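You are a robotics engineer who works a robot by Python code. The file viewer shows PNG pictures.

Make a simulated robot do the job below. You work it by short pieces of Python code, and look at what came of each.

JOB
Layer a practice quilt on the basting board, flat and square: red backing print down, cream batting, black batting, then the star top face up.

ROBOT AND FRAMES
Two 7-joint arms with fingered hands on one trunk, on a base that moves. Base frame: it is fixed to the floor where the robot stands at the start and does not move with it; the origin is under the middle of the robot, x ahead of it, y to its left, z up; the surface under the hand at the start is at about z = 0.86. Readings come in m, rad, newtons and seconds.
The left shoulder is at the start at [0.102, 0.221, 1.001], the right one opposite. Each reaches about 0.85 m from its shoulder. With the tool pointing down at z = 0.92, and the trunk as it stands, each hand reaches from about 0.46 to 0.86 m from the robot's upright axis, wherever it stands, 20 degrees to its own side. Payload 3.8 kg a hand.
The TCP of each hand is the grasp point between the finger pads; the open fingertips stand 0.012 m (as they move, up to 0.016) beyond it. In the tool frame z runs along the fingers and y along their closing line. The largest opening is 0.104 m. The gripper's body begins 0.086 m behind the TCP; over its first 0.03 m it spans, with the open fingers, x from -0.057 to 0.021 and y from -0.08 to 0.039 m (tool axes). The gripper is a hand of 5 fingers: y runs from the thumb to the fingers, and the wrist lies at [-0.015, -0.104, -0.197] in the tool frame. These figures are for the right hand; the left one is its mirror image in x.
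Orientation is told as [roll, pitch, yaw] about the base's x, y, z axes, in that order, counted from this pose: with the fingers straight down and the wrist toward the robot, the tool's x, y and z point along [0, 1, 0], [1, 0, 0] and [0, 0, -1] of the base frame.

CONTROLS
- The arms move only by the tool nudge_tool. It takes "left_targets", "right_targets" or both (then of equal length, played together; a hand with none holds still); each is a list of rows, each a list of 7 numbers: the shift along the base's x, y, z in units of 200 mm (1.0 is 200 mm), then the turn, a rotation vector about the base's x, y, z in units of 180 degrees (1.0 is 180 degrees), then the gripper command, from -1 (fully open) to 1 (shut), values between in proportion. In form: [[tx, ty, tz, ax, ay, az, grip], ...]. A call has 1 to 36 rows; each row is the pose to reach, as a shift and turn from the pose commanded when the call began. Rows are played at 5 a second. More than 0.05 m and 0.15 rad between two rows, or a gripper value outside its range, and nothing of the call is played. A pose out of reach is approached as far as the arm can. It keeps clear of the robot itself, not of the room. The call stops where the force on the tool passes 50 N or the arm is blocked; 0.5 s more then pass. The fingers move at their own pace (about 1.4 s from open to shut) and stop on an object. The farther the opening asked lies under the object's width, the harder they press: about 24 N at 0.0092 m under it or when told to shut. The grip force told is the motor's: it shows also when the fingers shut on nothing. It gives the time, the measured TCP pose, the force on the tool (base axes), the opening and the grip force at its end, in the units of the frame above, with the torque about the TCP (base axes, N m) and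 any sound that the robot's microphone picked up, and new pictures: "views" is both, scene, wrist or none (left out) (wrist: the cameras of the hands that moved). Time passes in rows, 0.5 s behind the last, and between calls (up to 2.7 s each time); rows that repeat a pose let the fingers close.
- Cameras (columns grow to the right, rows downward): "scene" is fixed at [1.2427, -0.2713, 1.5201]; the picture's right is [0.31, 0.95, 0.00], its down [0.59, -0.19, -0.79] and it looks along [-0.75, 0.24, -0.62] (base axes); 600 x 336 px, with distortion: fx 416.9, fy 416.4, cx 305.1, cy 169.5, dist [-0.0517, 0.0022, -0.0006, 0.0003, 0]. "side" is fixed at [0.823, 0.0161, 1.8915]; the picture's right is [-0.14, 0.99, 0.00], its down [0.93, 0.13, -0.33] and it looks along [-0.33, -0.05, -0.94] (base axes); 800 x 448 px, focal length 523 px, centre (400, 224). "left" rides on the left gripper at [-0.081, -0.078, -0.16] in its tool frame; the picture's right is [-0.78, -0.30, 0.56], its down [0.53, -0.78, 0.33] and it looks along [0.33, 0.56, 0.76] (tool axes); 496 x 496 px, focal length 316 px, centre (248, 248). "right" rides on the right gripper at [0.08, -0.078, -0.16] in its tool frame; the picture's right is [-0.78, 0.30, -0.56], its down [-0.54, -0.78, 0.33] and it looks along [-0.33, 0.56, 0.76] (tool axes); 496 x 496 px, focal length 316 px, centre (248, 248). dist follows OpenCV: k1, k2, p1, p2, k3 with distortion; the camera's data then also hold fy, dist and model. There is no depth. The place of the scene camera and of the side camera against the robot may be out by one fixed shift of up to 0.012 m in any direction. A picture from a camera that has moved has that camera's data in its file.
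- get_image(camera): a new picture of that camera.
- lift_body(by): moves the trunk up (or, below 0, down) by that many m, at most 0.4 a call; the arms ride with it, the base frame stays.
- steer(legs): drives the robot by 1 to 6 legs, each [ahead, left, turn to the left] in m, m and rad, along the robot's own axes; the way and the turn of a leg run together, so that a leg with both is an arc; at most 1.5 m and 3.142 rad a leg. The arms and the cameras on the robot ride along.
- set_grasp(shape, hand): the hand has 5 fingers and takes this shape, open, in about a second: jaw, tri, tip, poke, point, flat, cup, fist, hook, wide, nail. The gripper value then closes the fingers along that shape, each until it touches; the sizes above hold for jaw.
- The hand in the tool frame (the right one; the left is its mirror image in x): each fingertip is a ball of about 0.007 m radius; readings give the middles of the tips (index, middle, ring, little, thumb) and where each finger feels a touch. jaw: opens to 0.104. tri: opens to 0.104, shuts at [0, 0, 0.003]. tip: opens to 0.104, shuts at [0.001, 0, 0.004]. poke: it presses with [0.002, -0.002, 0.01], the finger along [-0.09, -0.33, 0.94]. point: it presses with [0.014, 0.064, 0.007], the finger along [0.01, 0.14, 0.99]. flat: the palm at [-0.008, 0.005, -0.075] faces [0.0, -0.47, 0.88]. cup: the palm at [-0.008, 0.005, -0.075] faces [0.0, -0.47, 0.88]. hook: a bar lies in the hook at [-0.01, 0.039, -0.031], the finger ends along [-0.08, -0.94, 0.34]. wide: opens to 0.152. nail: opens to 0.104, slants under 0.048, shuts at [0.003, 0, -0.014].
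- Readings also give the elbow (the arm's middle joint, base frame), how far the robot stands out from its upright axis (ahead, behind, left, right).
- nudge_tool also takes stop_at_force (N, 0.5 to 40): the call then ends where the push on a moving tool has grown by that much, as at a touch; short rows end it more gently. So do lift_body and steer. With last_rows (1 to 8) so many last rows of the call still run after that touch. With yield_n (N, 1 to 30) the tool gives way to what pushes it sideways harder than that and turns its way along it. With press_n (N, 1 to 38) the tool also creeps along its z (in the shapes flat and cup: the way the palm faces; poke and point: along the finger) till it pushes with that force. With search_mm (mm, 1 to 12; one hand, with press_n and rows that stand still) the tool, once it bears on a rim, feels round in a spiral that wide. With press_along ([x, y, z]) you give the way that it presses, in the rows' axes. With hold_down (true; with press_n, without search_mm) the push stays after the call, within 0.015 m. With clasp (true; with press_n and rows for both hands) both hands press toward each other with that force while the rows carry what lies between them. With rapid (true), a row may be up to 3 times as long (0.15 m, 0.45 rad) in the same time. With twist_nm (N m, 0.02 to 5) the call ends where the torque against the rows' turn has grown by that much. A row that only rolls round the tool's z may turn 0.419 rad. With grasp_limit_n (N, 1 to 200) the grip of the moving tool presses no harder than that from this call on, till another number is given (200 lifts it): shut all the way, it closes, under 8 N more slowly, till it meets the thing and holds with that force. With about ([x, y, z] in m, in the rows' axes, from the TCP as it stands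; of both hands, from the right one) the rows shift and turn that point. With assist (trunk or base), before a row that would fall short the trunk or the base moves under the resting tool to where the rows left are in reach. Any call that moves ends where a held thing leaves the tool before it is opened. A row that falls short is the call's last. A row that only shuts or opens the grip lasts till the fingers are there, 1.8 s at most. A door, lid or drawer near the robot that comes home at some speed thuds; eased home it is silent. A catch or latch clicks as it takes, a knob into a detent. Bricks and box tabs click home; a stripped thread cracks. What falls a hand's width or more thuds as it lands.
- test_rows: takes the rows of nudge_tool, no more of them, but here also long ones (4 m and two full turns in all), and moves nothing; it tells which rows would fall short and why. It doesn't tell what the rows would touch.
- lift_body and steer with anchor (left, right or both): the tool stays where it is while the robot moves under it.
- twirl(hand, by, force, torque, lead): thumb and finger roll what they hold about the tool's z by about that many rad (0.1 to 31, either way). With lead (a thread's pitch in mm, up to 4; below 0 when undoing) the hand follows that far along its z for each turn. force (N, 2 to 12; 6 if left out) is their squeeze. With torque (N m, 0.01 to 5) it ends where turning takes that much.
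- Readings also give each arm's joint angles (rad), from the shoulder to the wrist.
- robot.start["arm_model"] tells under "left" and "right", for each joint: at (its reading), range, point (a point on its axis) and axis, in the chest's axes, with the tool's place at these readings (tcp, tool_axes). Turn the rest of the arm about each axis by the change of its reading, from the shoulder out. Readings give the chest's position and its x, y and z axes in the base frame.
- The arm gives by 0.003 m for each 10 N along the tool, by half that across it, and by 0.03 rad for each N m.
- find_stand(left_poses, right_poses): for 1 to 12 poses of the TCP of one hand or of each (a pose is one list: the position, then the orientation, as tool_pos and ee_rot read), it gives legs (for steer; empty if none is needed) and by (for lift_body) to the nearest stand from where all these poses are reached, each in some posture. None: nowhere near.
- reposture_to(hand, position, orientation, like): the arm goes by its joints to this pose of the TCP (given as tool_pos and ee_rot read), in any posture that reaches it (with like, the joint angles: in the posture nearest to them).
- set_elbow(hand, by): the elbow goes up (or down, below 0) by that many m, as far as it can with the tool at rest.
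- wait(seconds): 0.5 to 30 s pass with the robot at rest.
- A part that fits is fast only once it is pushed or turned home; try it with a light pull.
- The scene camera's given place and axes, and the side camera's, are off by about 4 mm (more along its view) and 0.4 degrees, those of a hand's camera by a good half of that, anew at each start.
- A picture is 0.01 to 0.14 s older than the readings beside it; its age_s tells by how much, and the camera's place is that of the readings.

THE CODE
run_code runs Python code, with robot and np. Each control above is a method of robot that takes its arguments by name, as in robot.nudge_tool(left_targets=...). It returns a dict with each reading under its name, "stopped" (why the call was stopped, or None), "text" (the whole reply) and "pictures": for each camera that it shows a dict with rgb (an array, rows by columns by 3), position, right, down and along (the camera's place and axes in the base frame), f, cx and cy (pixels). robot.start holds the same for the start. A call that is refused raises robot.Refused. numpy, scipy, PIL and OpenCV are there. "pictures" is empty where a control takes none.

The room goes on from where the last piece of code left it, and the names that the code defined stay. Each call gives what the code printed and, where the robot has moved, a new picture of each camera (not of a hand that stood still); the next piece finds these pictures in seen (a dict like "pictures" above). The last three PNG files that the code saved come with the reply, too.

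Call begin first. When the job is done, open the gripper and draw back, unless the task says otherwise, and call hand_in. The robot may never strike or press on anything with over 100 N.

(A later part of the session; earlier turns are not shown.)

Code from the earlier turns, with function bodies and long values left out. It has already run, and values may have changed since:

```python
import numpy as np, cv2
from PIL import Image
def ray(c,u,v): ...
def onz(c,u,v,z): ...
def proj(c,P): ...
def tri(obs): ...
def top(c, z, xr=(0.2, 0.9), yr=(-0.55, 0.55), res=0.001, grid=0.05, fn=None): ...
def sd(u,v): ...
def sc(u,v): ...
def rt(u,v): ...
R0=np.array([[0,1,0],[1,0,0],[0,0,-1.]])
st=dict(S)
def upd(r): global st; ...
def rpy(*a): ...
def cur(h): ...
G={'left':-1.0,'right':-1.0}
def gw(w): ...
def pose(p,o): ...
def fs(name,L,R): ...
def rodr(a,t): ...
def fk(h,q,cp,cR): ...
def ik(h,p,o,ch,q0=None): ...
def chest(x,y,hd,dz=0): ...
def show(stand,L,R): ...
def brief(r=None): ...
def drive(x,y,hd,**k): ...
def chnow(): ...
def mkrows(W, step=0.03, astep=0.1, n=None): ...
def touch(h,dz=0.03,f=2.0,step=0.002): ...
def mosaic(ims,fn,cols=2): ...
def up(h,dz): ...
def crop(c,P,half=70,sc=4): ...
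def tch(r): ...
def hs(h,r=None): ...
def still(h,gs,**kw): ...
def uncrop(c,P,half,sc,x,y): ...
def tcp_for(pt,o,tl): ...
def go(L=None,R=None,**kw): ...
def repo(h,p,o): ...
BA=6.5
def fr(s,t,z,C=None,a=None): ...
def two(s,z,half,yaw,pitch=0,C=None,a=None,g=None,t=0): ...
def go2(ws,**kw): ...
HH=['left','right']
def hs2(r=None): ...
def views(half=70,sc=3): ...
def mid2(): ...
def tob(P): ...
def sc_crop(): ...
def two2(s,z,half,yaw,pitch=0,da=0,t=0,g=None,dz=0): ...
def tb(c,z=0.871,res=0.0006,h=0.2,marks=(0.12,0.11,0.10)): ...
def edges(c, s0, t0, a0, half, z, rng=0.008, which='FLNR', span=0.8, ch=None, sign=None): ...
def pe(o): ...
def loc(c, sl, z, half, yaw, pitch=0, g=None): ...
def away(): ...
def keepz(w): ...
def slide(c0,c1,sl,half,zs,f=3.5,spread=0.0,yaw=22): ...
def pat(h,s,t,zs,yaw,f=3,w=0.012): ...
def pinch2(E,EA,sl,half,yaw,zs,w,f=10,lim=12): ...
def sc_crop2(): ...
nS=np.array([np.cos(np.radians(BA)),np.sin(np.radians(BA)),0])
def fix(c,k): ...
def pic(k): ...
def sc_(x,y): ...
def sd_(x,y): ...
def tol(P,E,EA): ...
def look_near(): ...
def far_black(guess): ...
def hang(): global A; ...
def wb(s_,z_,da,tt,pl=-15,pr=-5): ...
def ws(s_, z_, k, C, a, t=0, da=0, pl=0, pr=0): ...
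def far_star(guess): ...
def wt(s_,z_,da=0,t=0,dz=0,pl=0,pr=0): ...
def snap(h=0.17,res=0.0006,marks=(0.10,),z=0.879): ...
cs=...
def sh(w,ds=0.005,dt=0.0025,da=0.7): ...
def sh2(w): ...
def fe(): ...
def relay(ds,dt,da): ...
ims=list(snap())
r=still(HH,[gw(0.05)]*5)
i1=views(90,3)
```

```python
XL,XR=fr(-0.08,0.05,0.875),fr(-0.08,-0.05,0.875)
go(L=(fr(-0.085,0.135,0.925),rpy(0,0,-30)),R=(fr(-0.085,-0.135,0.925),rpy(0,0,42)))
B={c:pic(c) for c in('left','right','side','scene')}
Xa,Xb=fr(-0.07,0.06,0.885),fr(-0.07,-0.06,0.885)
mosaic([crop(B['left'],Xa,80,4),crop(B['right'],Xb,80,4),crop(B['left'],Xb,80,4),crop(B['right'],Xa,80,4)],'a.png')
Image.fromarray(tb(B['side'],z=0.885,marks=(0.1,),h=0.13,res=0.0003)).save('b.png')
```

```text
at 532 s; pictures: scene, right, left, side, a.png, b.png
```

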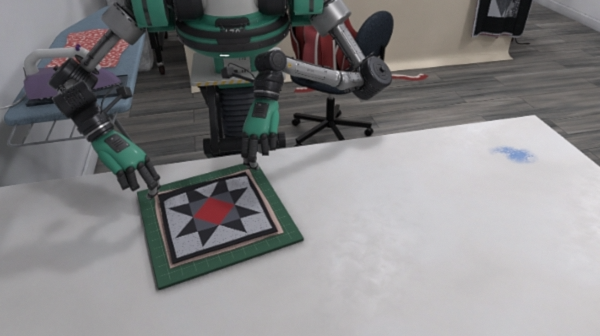

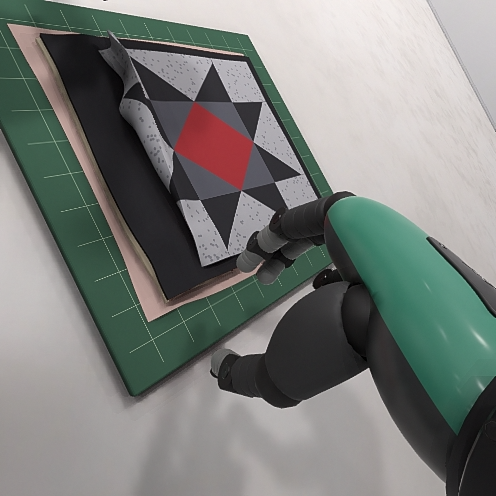

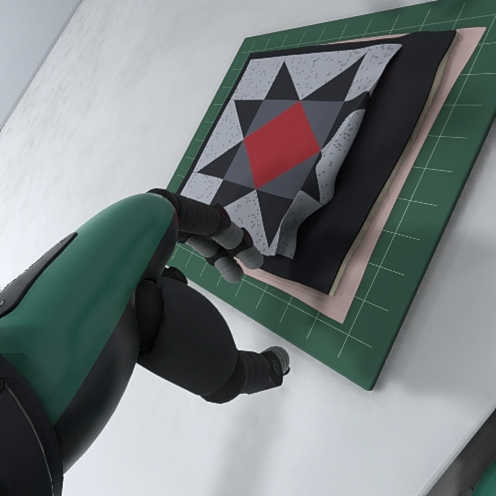

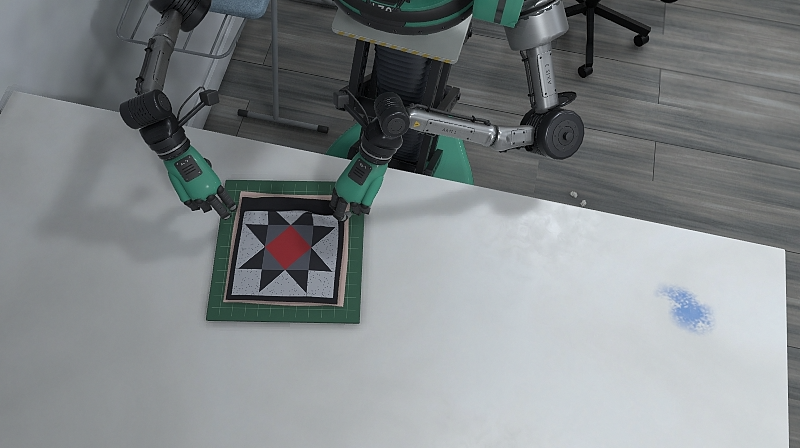

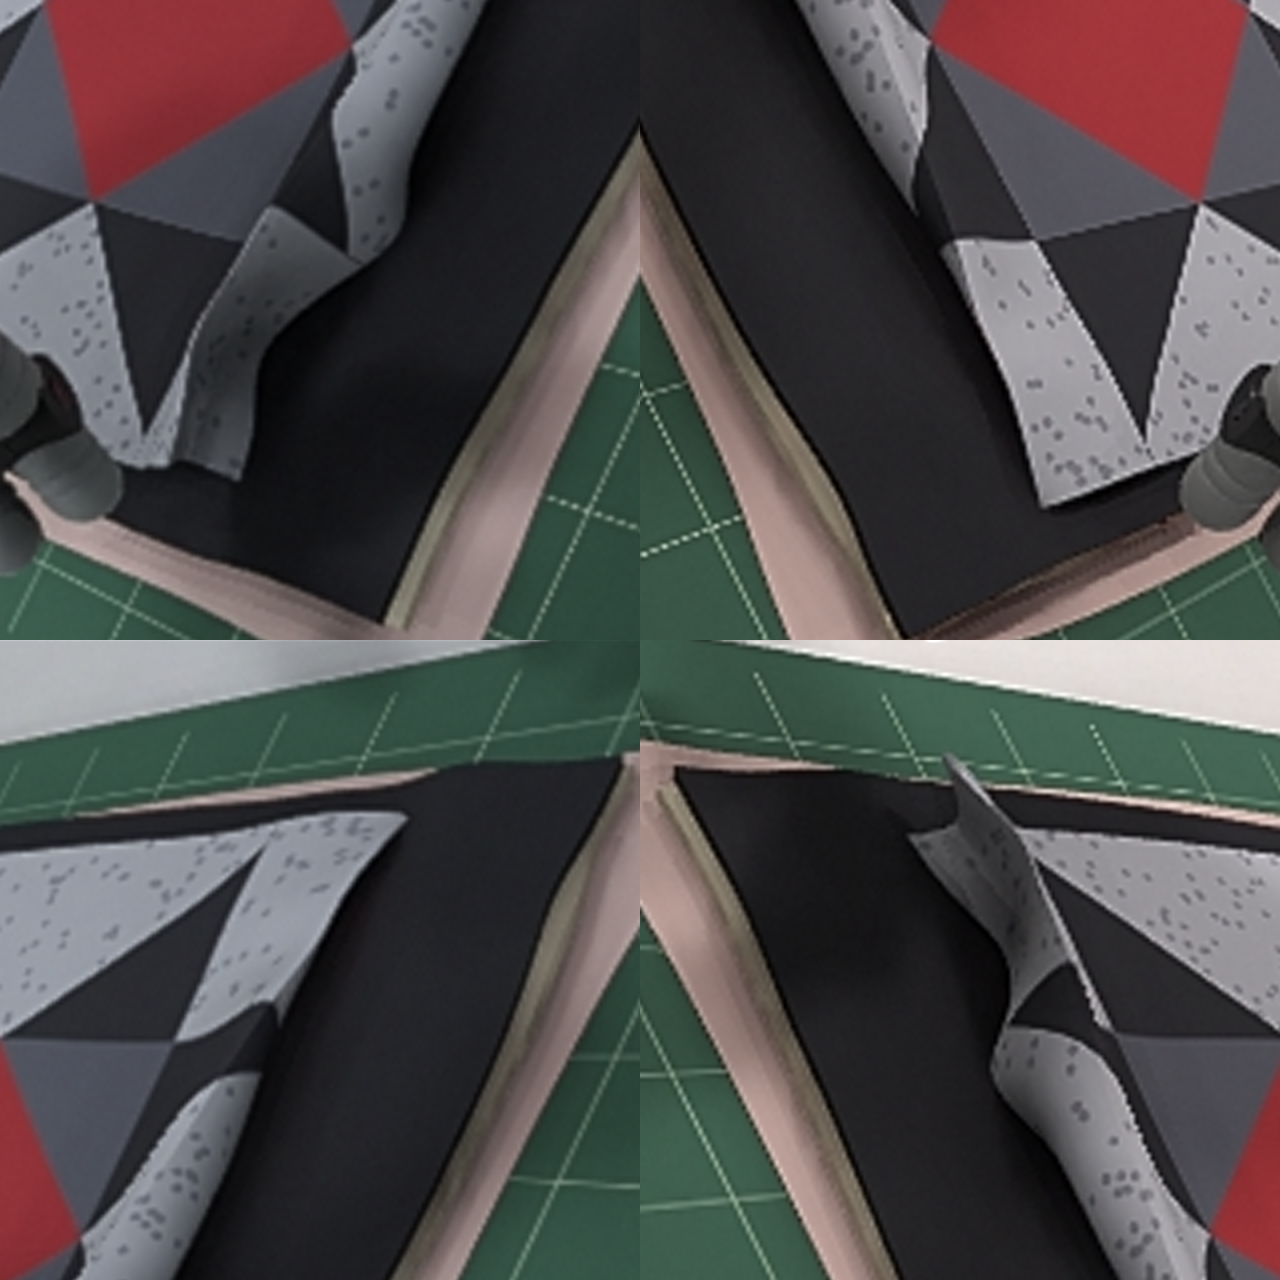

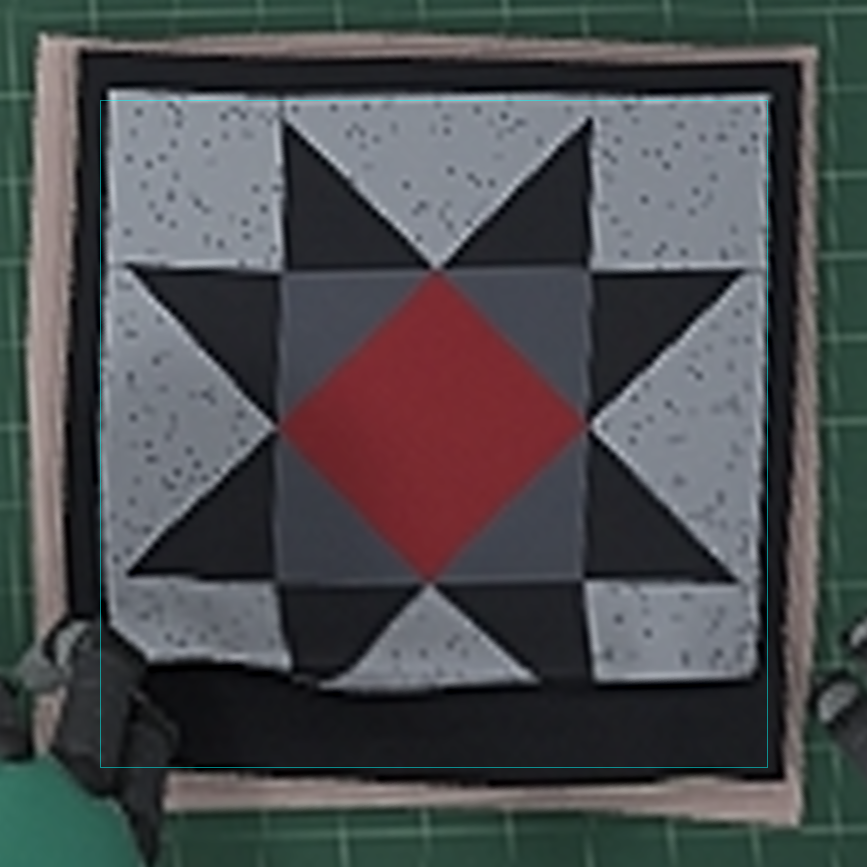

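```python
def la(x,y): return uncrop(B['left'],Xa,80,4,x,y)
def rb(x,y): return uncrop(B['right'],Xb,80,4,x-640,y)
def lb(x,y): return uncrop(B['left'],Xb,80,4,x,y-640)
def ra(x,y): return uncrop(B['right'],Xa,80,4,x-640,y-640)
for n,o in dict(cornerL=[la(240,481),ra(909,834)],ridgeL=[la(172,462),ra(946,757)],tipL=[la(146,430),ra(1035,857)],ridge2=[la(270,207),ra(1071,962)],tip2=[la(349,256),ra(1011,1029)],inner=[la(240,241),ra(1114,1036)],ridge3=[la(334,115),ra(1115,1075)],redN=[la(352,46),rb(930,45)],foldR=[lb(407,818),rb(1041,507)],tipR=[lb(264,849),rb(1144,441)],innerR=[lb(175,1041),rb(1037,240)],fold2=[lb(270,1002),rb(955,240)],blackNR=[lb(622,760),rb(905,640)]).items():
    X_,e=tri(o);print(n,tob(X_),e)
```

```text
cornerL [-0.0653  0.0931  0.8798] [0.0011, 0.0011]
ridgeL [-0.06    0.0963  0.8951] [0.0012, 0.0012]
tipL [-0.0392  0.0907  0.8791] [0.0011, 0.0011]
ridge2 [-0.0588  0.0464  0.9004] [0.0006, 0.0006]
tip2 [-0.0668  0.0456  0.8829] [0.0013, 0.0013]
inner [-0.0408  0.0472  0.8792] [0.0001, 0.0001]
ridge3 [-0.0594  0.0246  0.8966] [0.001, 0.001]
redN [-4.220e-02 -4.000e-04  8.775e-01] [0.0006, 0.0006]
foldR [-0.0695 -0.0978  0.8791] [0.0005, 0.0005]
tipR [-0.0407 -0.0942  0.8789] [0.0006, 0.0006]
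innerR [-0.0416 -0.0473  0.8785] [0.0009, 0.0009]
fold2 [-0.0668 -0.0467  0.89  ] [0.0005, 0.0005]
blackNR [-0.1035 -0.1088  0.8758] [0.0002, 0.0002]
at 532 s; pictures: none, as the robot has not moved
```

```python
oL=rpy(0,0,BA-10)
go(L=(fr(-0.085,0.135,0.95),rpy(0,0,-30)),R=(fr(-0.10,-0.19,0.95),rpy(0,0,45)))
go(L=(fr(-0.060,0.008,0.94),oL,gw(0.036)),R=(fr(-0.12,-0.19,0.92),rpy(0,0,50)))
go(L=(fr(-0.060,0.008,0.905),oL),step=0.008)
go(L=(fr(-0.060,0.008,0.8935),oL),step=0.004);hs('left')
i1=[crop(pic('left'),cur('left')[0],70,4),crop(pic('right'),cur('left')[0],70,4)]
mosaic(i1,'a.png');print(tob(cur('left')[0]))
```

```text
left [0.4881, -0.2497, 0.8937] F [-0.5, 0.5, -0.2] T [-0.02, -0.05, -0.01] w 0.0382 gf 0.0  [[-0.0095, 0.0254, 0.0036], [0.0081, 0.0253, 0.0048], [-0.0001, -0.0257, 0.0034]]
[-0.062   0.0074  0.8937]
at 537 s; pictures: scene, right, left, side, a.png
```

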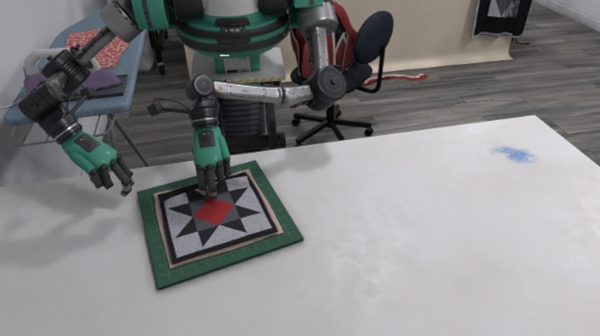

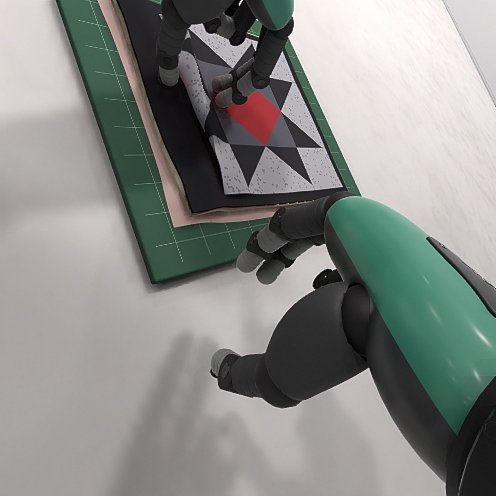

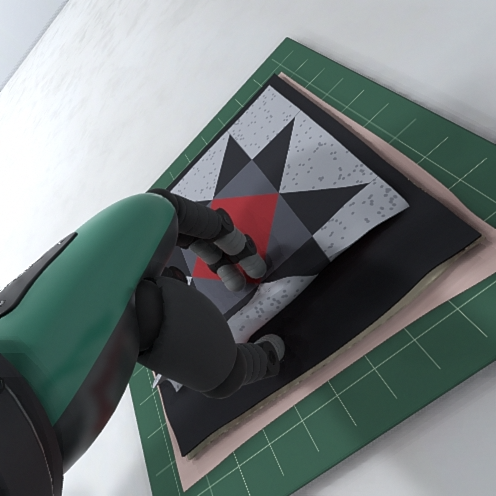

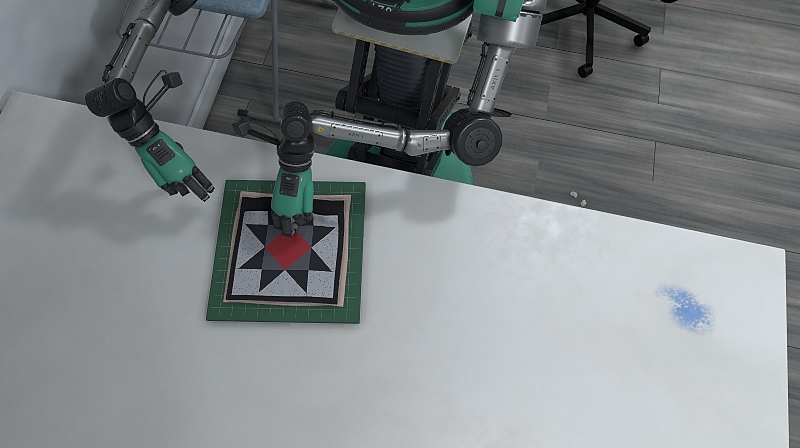

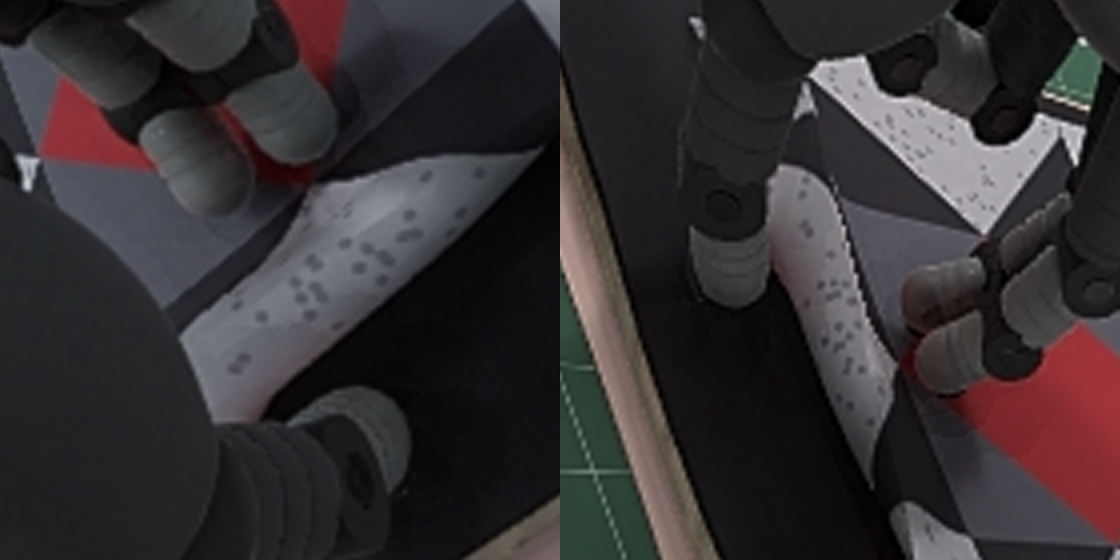

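```python
r=go(L=(fr(-0.058,0.008,0.8935),oL,1.0),n=4,grasp_limit_n=9)
r=still('left',[1]*4);hs('left',r)
def v3(): 
    X=cur('left')[0]
    return [crop(pic('left'),X-[0,0.03,0.01],120,2.2),crop(pic('right'),X-[0,0.03,0.01],120,2.2),crop(pic('scene'),X,60,4.4)]
ims=v3()
r=go(L=(fr(-0.052,0.008,0.915),oL),step=0.005);hs('left',r);ims+=v3()
r=go(L=(fr(-0.040,0.008,0.938),oL),step=0.005);hs('left',r);ims+=v3()
mosaic(ims,'a.png',3);fe()
```

```text
left [0.491, -0.249, 0.8933] F [0.0, 0.0, 0.6] T [0.01, 0.0, 0.01] w 0.0 gf 8.8 [] [[-0.01, 0.0012, 0.0035], [0.01, 0.0011, 0.0044], [-0.0002, -0.0101, 0.0039]]
left [0.4989, -0.2468, 0.9147] F [0.1, -0.5, 0.0] T [0.0, 0.0, -0.01] w 0.0 gf 9.2 [] [[-0.01, 0.0012, 0.0035], [0.0096, 0.0009, 0.0053], [-0.0002, -0.0101, 0.0039]]
left [0.5087, -0.2472, 0.9381] F [0.5, 0.4, -0.1] T [0.01, 0.01, 0.02] w 0.0 gf 9.3 [] [[-0.01, 0.0012, 0.0035], [0.0096, 0.0009, 0.0053], [-0.0002, -0.0101, 0.0039]]
{'F': (0.101, 3.8, 0.0069, 41)}
at 545 s; pictures: scene, left, side, a.png
```

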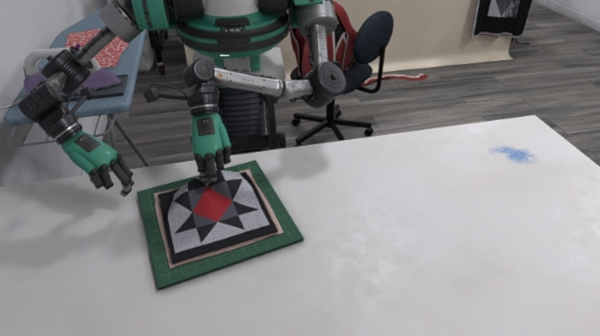

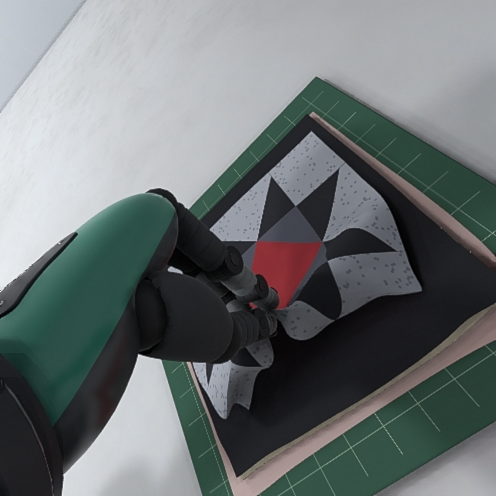

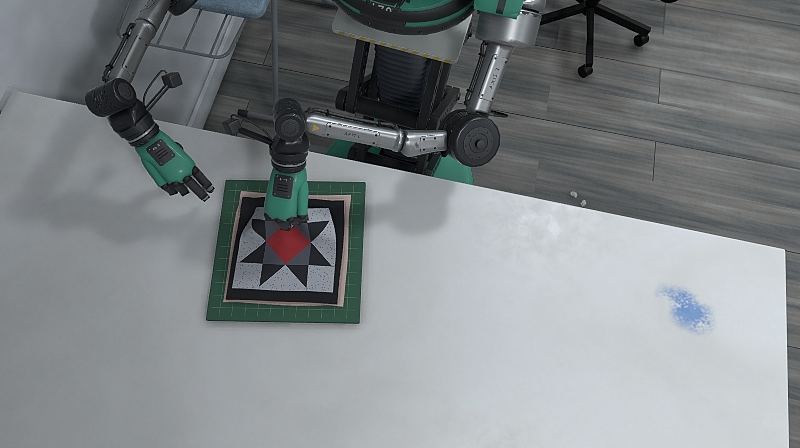

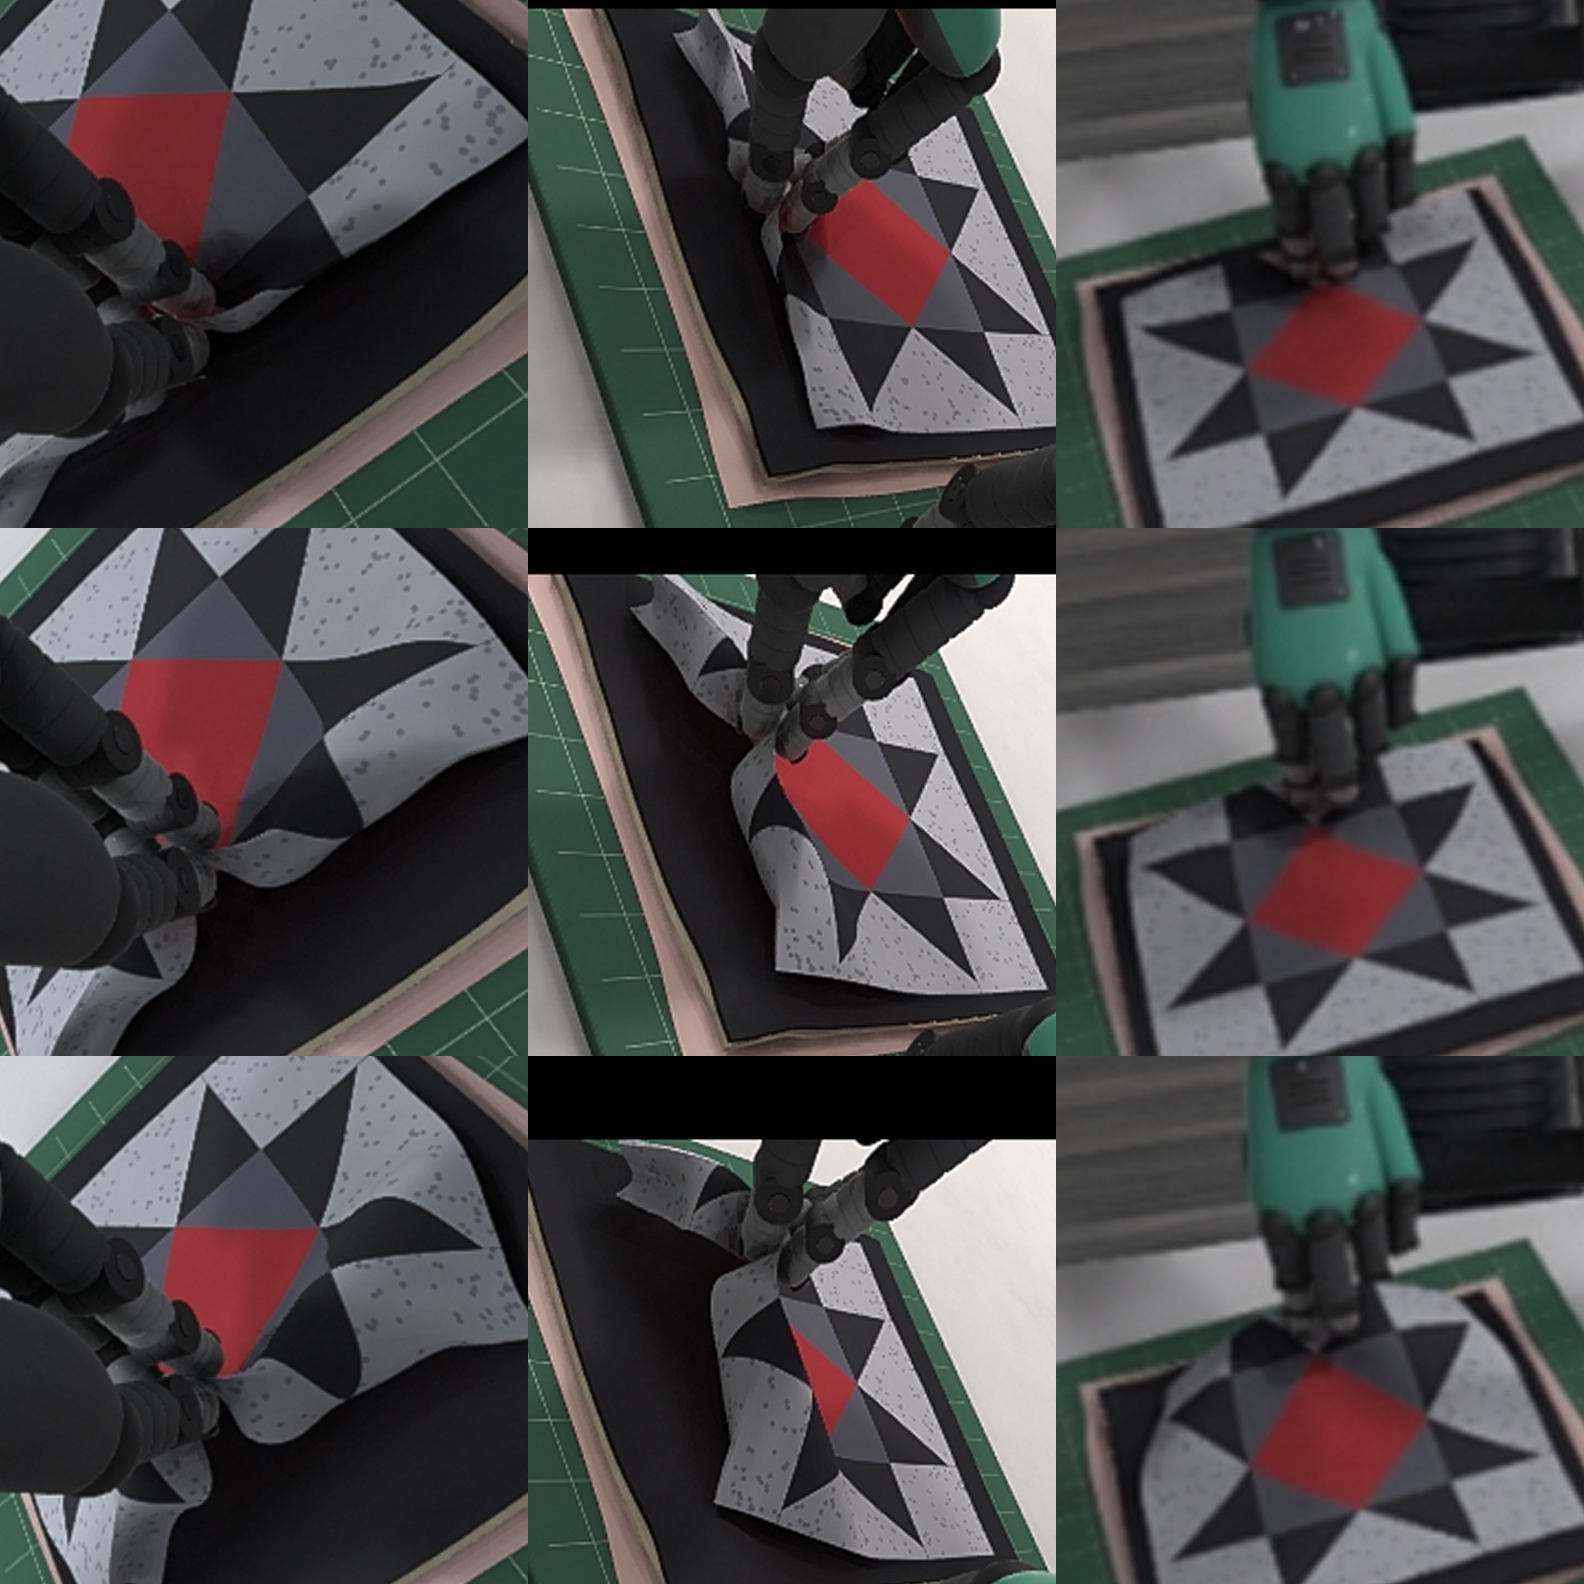

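```python
def meas(c=None,s0=0.0):
    c=pic('side') if c is None else c
    print('top  ',end='');pe(edges(c,s0,0,0,0.10,0.879,rng=0.008,which='F',ch=(-1,-1,-1)))
    print('black',end='');pe(edges(c,0,0,0,0.11,0.877,rng=0.006,which='F',ch=(1,0,0)))
    print('red  ',end='');pe(edges(c,0,0,0,0.118,0.871,rng=0.008,which='F',ch=(-1,0.5,0)))
meas(s0=-0.012)
go(R=(fr(-0.05,-0.22,0.97),rpy(0,0,55)))
upd(robot.set_grasp(shape='flat',hand='right'));G['right']=-1
print(st['right_fingertips'])
oR=rpy(0,0,68);midR=st['right_fingertips'][1]
pt=lambda s_,t_,z_: tcp_for(fr(s_,t_,z_),oR,midR)
print(go(R=[(pt(0.062,-0.003,0.93),oR),(pt(0.062,-0.003,0.884),oR)],test=True))
go(R=(pt(0.062,-0.003,0.93),oR));go(R=(pt(0.062,-0.003,0.895),oR),step=0.01);brief()
```

```text
top  {'F': (0.0895, -0.7, 0.0005, 40)}
black{'F': (0.1111, -1.1, 0.0003, 40)}
red  {'F': (0.1165, -1.5, 0.0007, 35)}
[[0.0114, 0.0925, -0.02], [-0.0098, 0.1001, -0.0132], [-0.0314, 0.0905, -0.0162], [-0.0556, 0.0681, -0.0294], [0.047, 0.0543, -0.0477]]
every row is in reach
right fingertips at the last pose, as now bent (base frame): [[0.591, -0.244, 0.892], [0.613, -0.245, 0.885], [0.63, -0.261, 0.888], [0.644, -0.29, 0.902], [0.544, -0.267, 0.919]]
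left [ 0.5088 -0.2476  0.9381] [ 0.2  0.3 -3.3] F [-0.6, 0.3, 0.5] w 0.0 gf 9.0 q [0.993, 0.072, -1.073, 1.644, 0.237, -1.77, 1.176] elb [0.3433, 0.0768, 1.0268]
right [ 0.5644 -0.3355  0.8803] [ 0.1  0.1 68. ] F [-0.4, -0.1, -1.0] w 0.0001 gf 0.0 q [0.895, 0.48, -0.581, 1.239, 1.293, -1.438, -1.016] elb [0.2154, -0.4692, 1.0328]
t 552.7 stopped None base [0.0333, -0.0847, -0.176] chest [0.029, -0.0883, 1.2012]
at 553 s; pictures: scene, right, side
```

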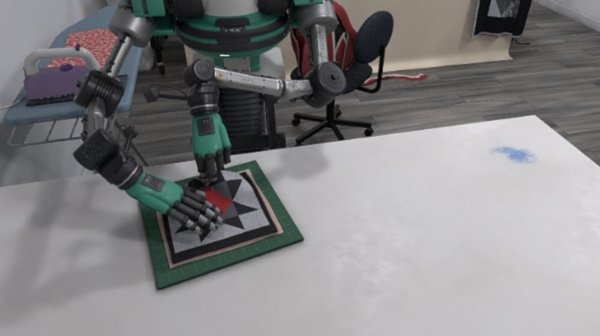

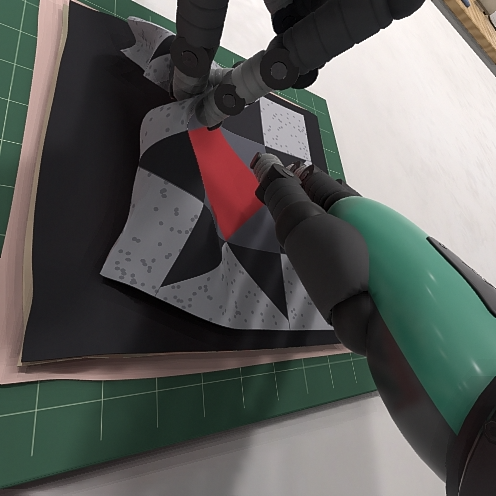

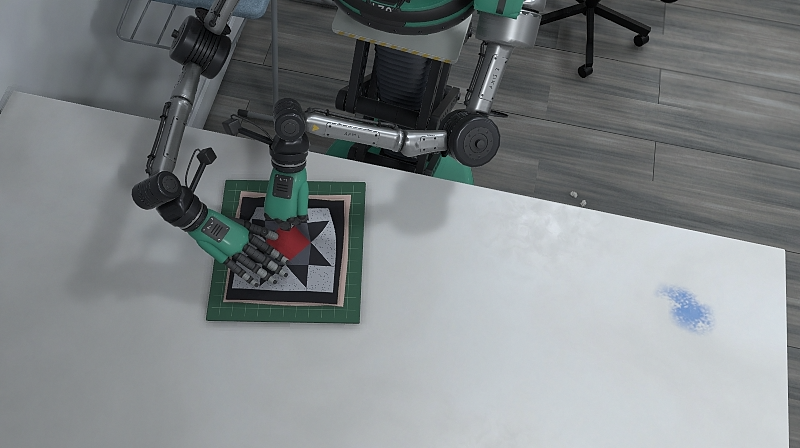

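```python
def tipw(h,i):
    p,o=cur(h);return tob(p+o.as_matrix()@R0@np.array(st[h+'_fingertips'][i]))
go(R=(pt(0.062,-0.003,0.8825),oR),step=0.003);print([tipw('right',i) for i in range(3)],st['right_fingertips'][1],st['right_wrist_force'])
pl=cur('left')[0];pr=cur('right')[0]
go(L=(pl+0.007*nS,oL),R=(pr+0.007*nS,oR),step=0.002);print([tipw('right',i) for i in range(3)],st['right_fingertips'][1],st['right_wrist_force'])
meas(s0=-0.008)
```

```text
[array([0.0415, 0.0053, 0.8935]), array([0.0657, 0.0038, 0.8895]), array([ 0.0808, -0.0138,  0.894 ])] [-0.0104, 0.1062, -0.0198] [0.0, 0.7, 0.6]
[array([0.047 , 0.0055, 0.894 ]), array([0.0711, 0.0043, 0.8896]), array([ 0.0865, -0.0132,  0.894 ])] [-0.0104, 0.1062, -0.0198] [-0.9, -0.6, 0.0]
top  {'F': (0.0896, -0.6, 0.0005, 38)}
black{'F': (0.1111, -1.1, 0.0003, 41)}
red  {'F': (0.1161, -0.8, 0.0011, 41)}
at 558 s; pictures: scene, right, left, side
```

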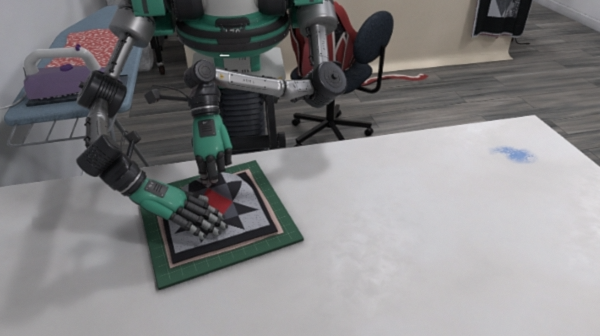

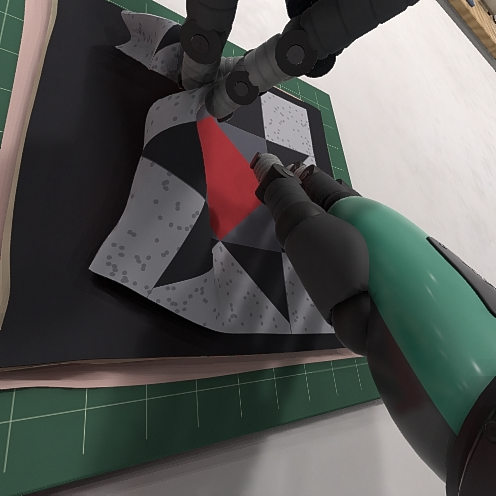

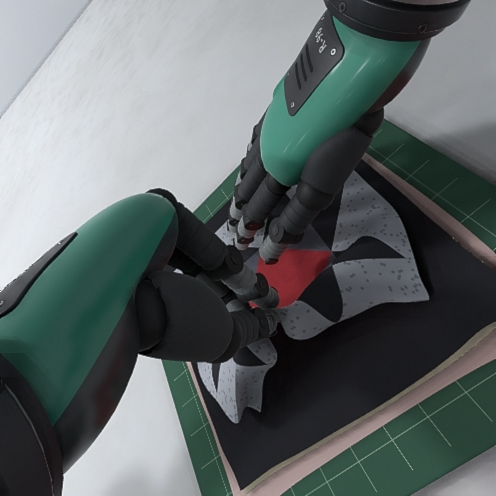

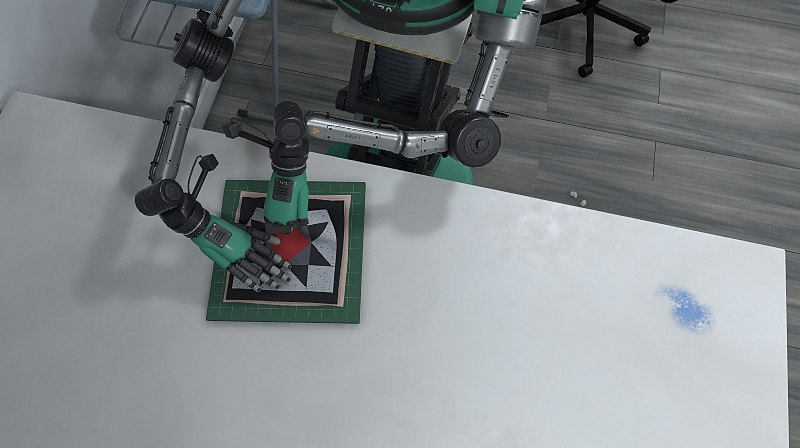

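```python
def mf(h,n=6):
    r=still(h,[G[h]]*n);return np.array(r[h+'_mean force'])
def rel(h,d,n=2,**kw):
    rows=[[float(x) for x in np.r_[np.array(d)*(i+1)/n/0.2,0,0,0,G[h]]] for i in range(n)]
    return upd(robot.nudge_tool(**{h+'_targets':rows},**kw))
f0=mf('right',10);print(f0)
for i in range(7):
    rel('right',[0,0,-0.001]);f=mf('right',10);print(tipw('right',1),st['right_fingertips'][1],f)
    if f[2]-f0[2]>0.45: break
```

```text
[-0.04 -0.11  0.1 ]
[0.0715 0.0035 0.8885] [-0.0104, 0.1062, -0.0198] [-0.11 -0.03 -0.1 ]
[0.0719 0.0044 0.8868] [-0.0104, 0.1062, -0.0198] [0.07 0.15 0.04]
[0.0734 0.0046 0.8867] [-0.0104, 0.1062, -0.0198] [0.23 0.11 0.14]
[0.073  0.0041 0.8855] [-0.011, 0.1056, -0.0193] [-0.03  0.01  0.3 ]
[0.073  0.0041 0.8854] [-0.011, 0.1056, -0.0193] [ 0.   -0.05  0.59]
at 577 s; pictures: scene, right, side
```

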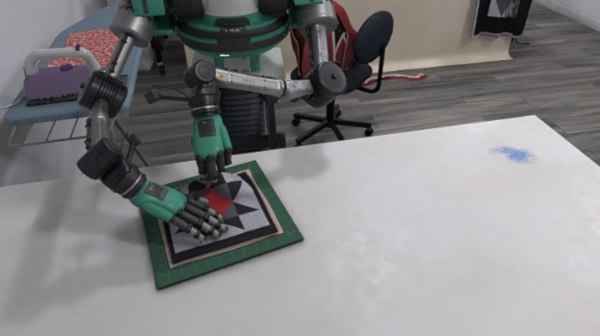

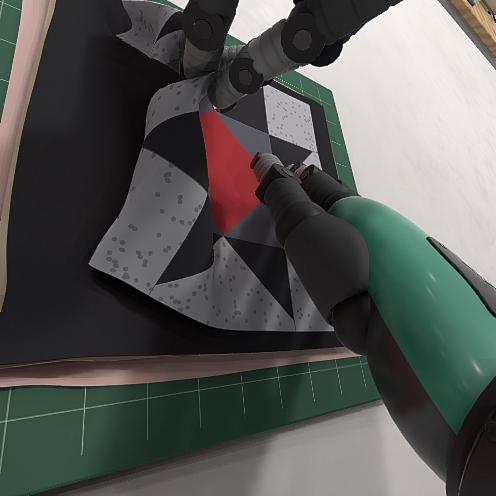

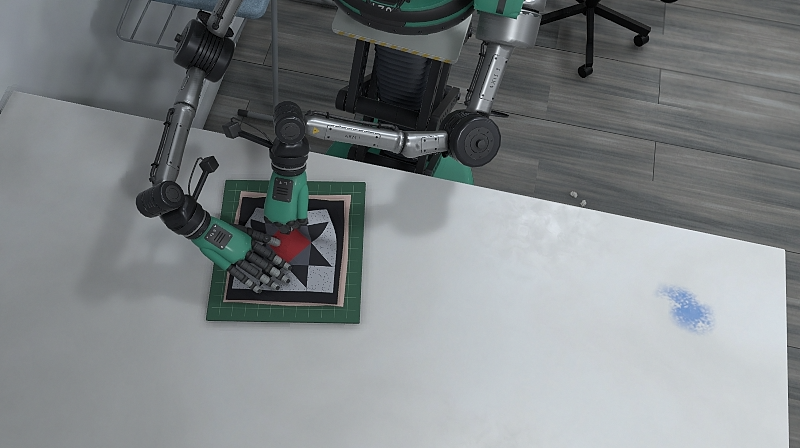

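```python
meas(s0=-0.008)
rel('right',0.006*nS,n=4);print(tipw('right',1),mf('right',8))
meas(s0=-0.006)
mosaic(list(snap()),'a.png',2)
```

```text
top  {'F': (0.0899, -0.5, 0.0006, 37)}
black{'F': (0.1113, -1.1, 0.0003, 40)}
red  {'F': (0.1161, -0.8, 0.0012, 41)}
[0.0782 0.0043 0.8847] [-0.15  0.1   0.82]
top  {'F': (0.09, -0.5, 0.0005, 30)}
black{'F': (0.1112, -1.5, 0.0003, 40)}
red  {'F': (0.116, -1.3, 0.001, 41)}
at 583 s; pictures: scene, right, side, a.png
```

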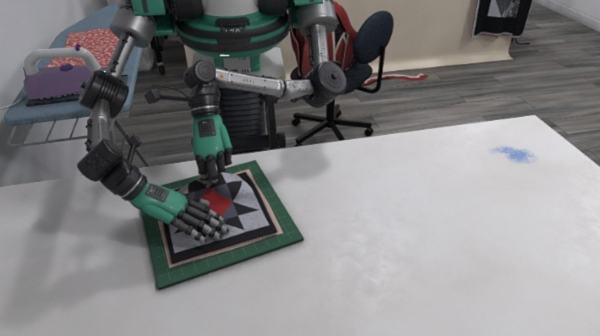

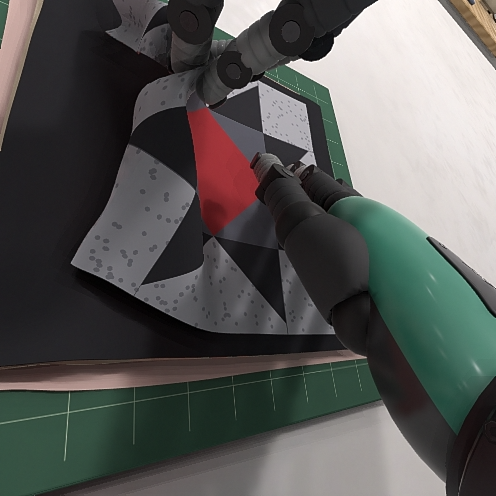

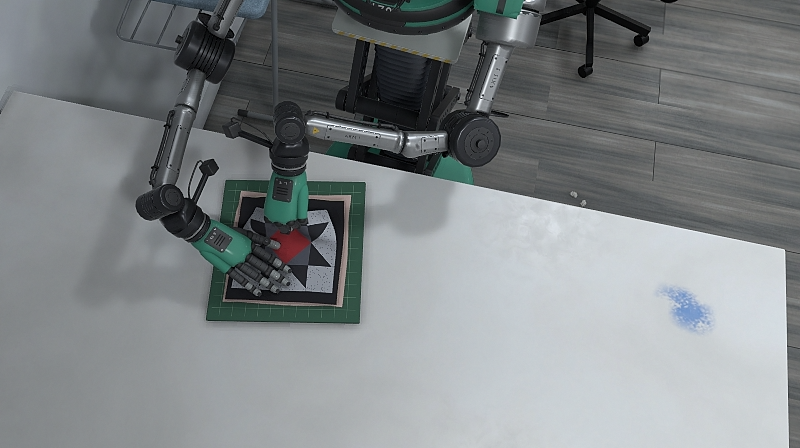

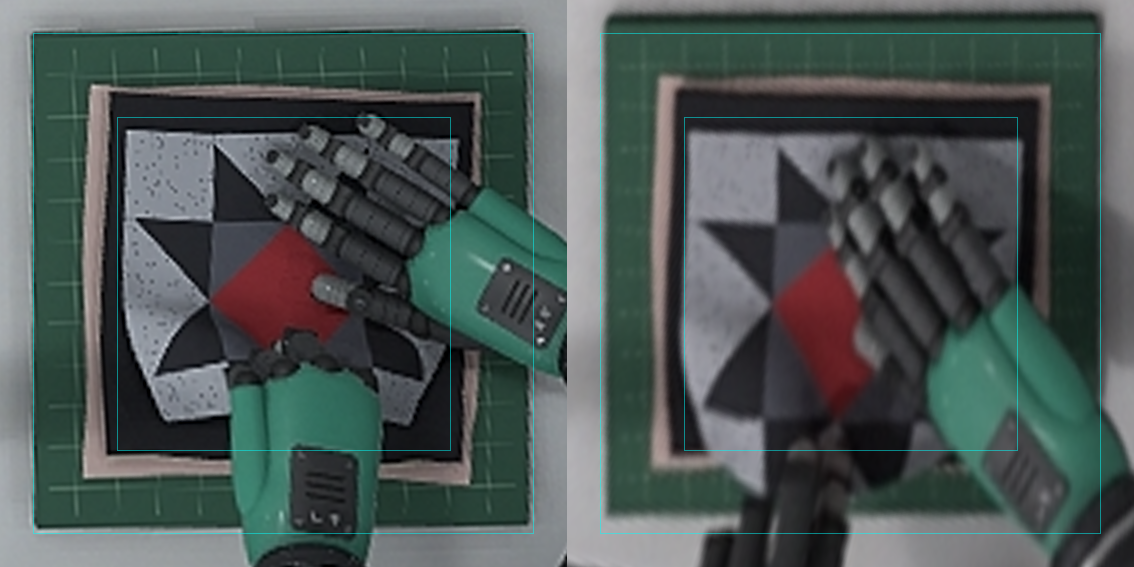

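```python
rel('right',[0,0,0.03],n=5)
go(R=(fr(-0.02,-0.22,0.98),rpy(0,0,45)))
upd(robot.set_grasp(shape='tri',hand='right'));G['right']=-1
go(R=(fr(-0.05,-0.20,1.0),rpy(0,0,25),gw(0.004)))
ims=[]
for s_,z_ in[(-0.012,0.975),(0.025,1.015),(0.06,1.05),(0.07,1.09)]:
    r=go(L=(fr(s_,0.008,z_),oL),step=0.008);ims.append(sc_crop())
hs('left',r);mosaic(ims,'a.png',2)
```

```text
left [0.6183, -0.2345, 1.0899] F [0.0, -0.4, -0.8] T [0.01, -0.03, 0.02] w 0.0 gf 9.0 [] [[-0.0086, 0.0009, 0.0034], [0.0096, 0.0009, 0.0053], [-0.0002, -0.0101, 0.0039]]
at 598 s; pictures: scene, right, left, side, a.png
```

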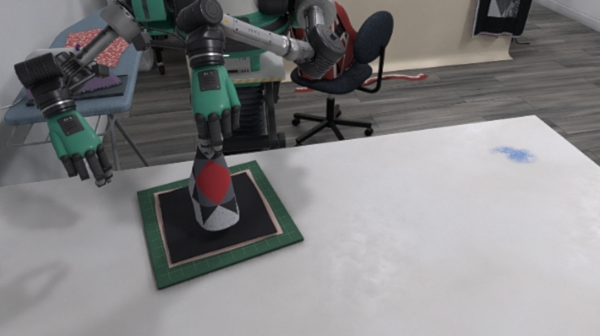

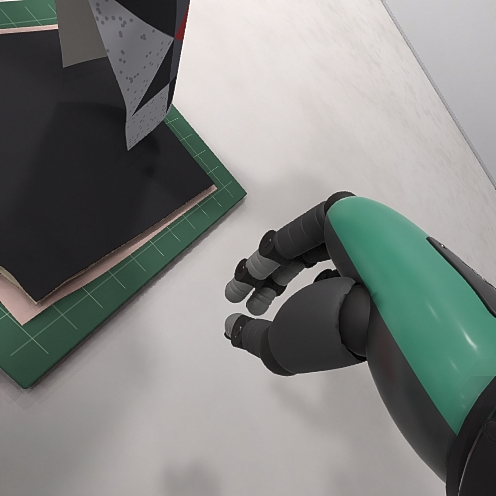

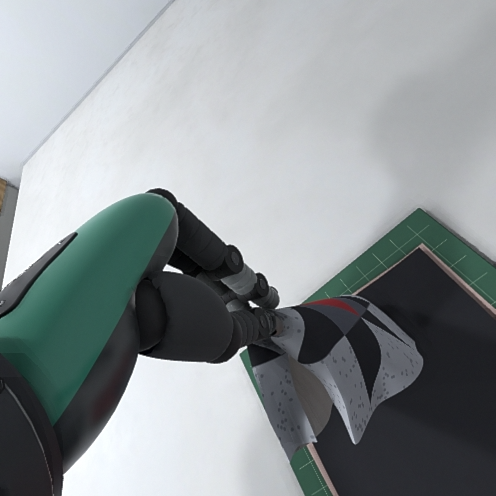

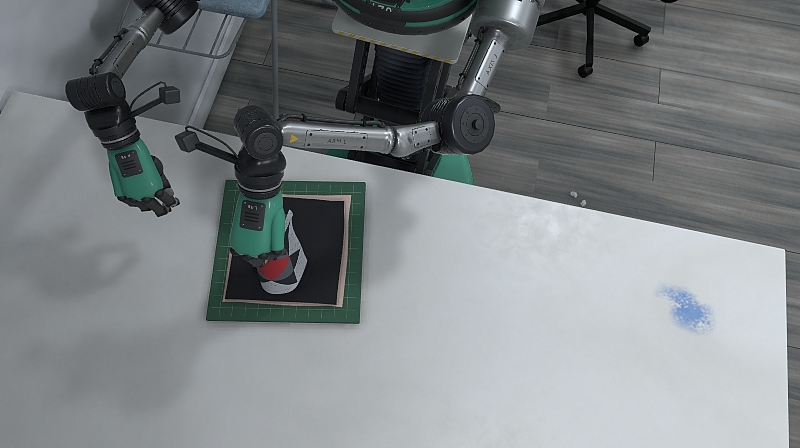

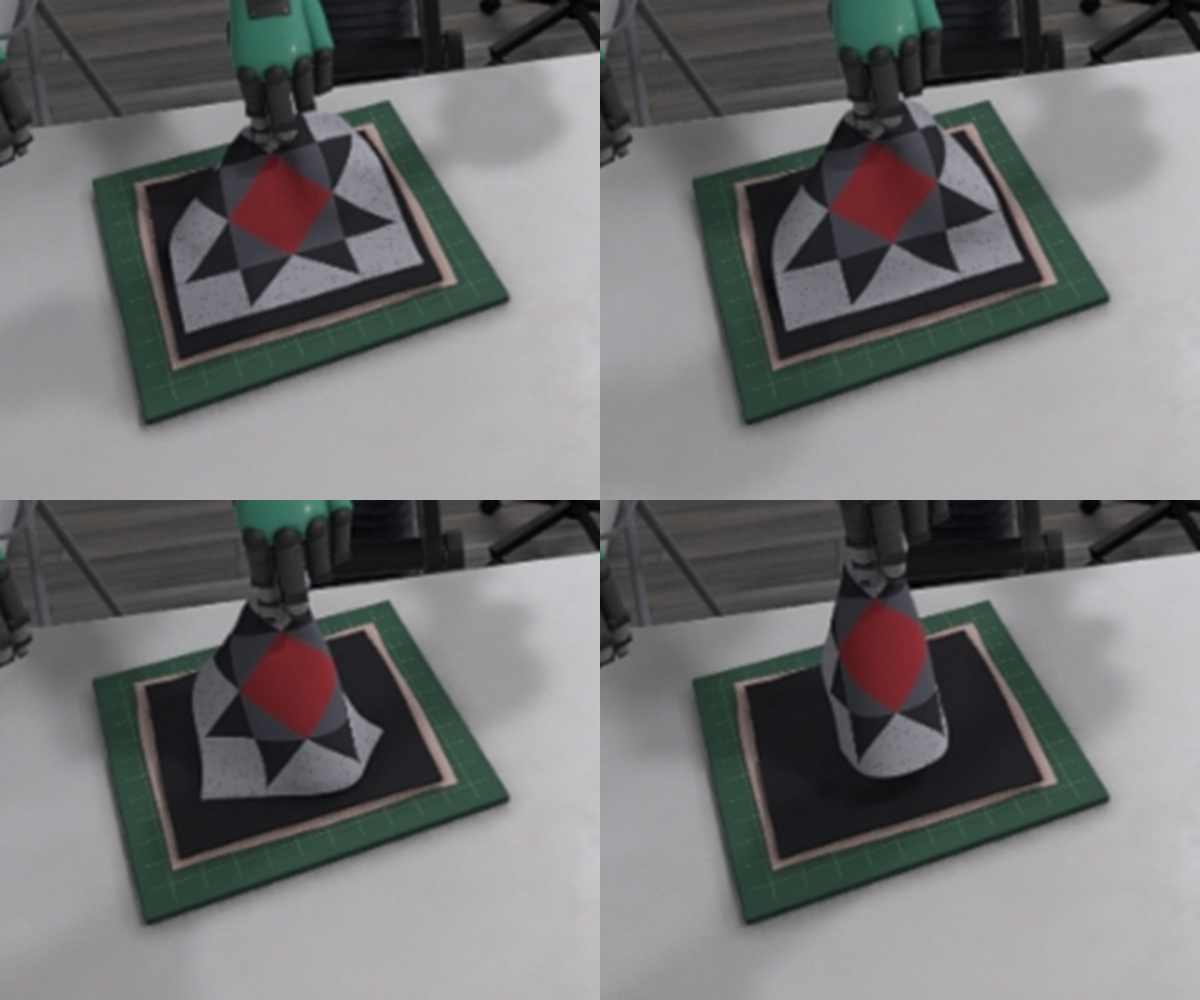

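```python
go(L=(fr(0.05,0.04,1.11),oL),step=0.012)
drive(0.0,0.16,-5)
oL=rpy(0,0,-5)
go(L=((0.72,0.22,1.08),oL),R=((0.48,-0.02,1.02),rpy(0,0,15)),step=0.015);brief()
ims=[]
def sc_crop3(): return np.array(Image.fromarray(pic('scene')['rgb'][70:290,300:540]).resize((540,495),Image.LANCZOS))
for x_,z_ in[(0.71,1.035),(0.65,1.02),(0.59,0.99),(0.53,0.95)]:
    r=go(L=((x_,0.22+(0.72-x_)*0.085,z_),oL),step=0.012);ims.append(sc_crop3())
mosaic(ims,'a.png',2)
```

```text
left [0.7208 0.2233 1.0808] [-0.3 -0.1 -4.8] F [-0.1, 0.3, -0.6] w 0.0 gf 8.7 q [1.534, 0.271, -0.977, 0.906, 0.799, -1.346, 0.501] elb [0.3413, 0.4015, 1.1791]
right [ 0.4819 -0.0171  1.0205] [ 0.1  0.2 15. ] F [0.1, 0.6, 0.0] w 0.0026 gf 0.2 q [0.838, 0.661, -0.555, 2.066, 0.796, -1.621, 0.471] elb [0.1829, -0.2474, 1.041]
t 609.1 stopped None base [-0.0029, 0.1583, -0.087] chest [-0.006, 0.1579, 1.2022]
at 616 s; pictures: scene, right, left, side, a.png
```

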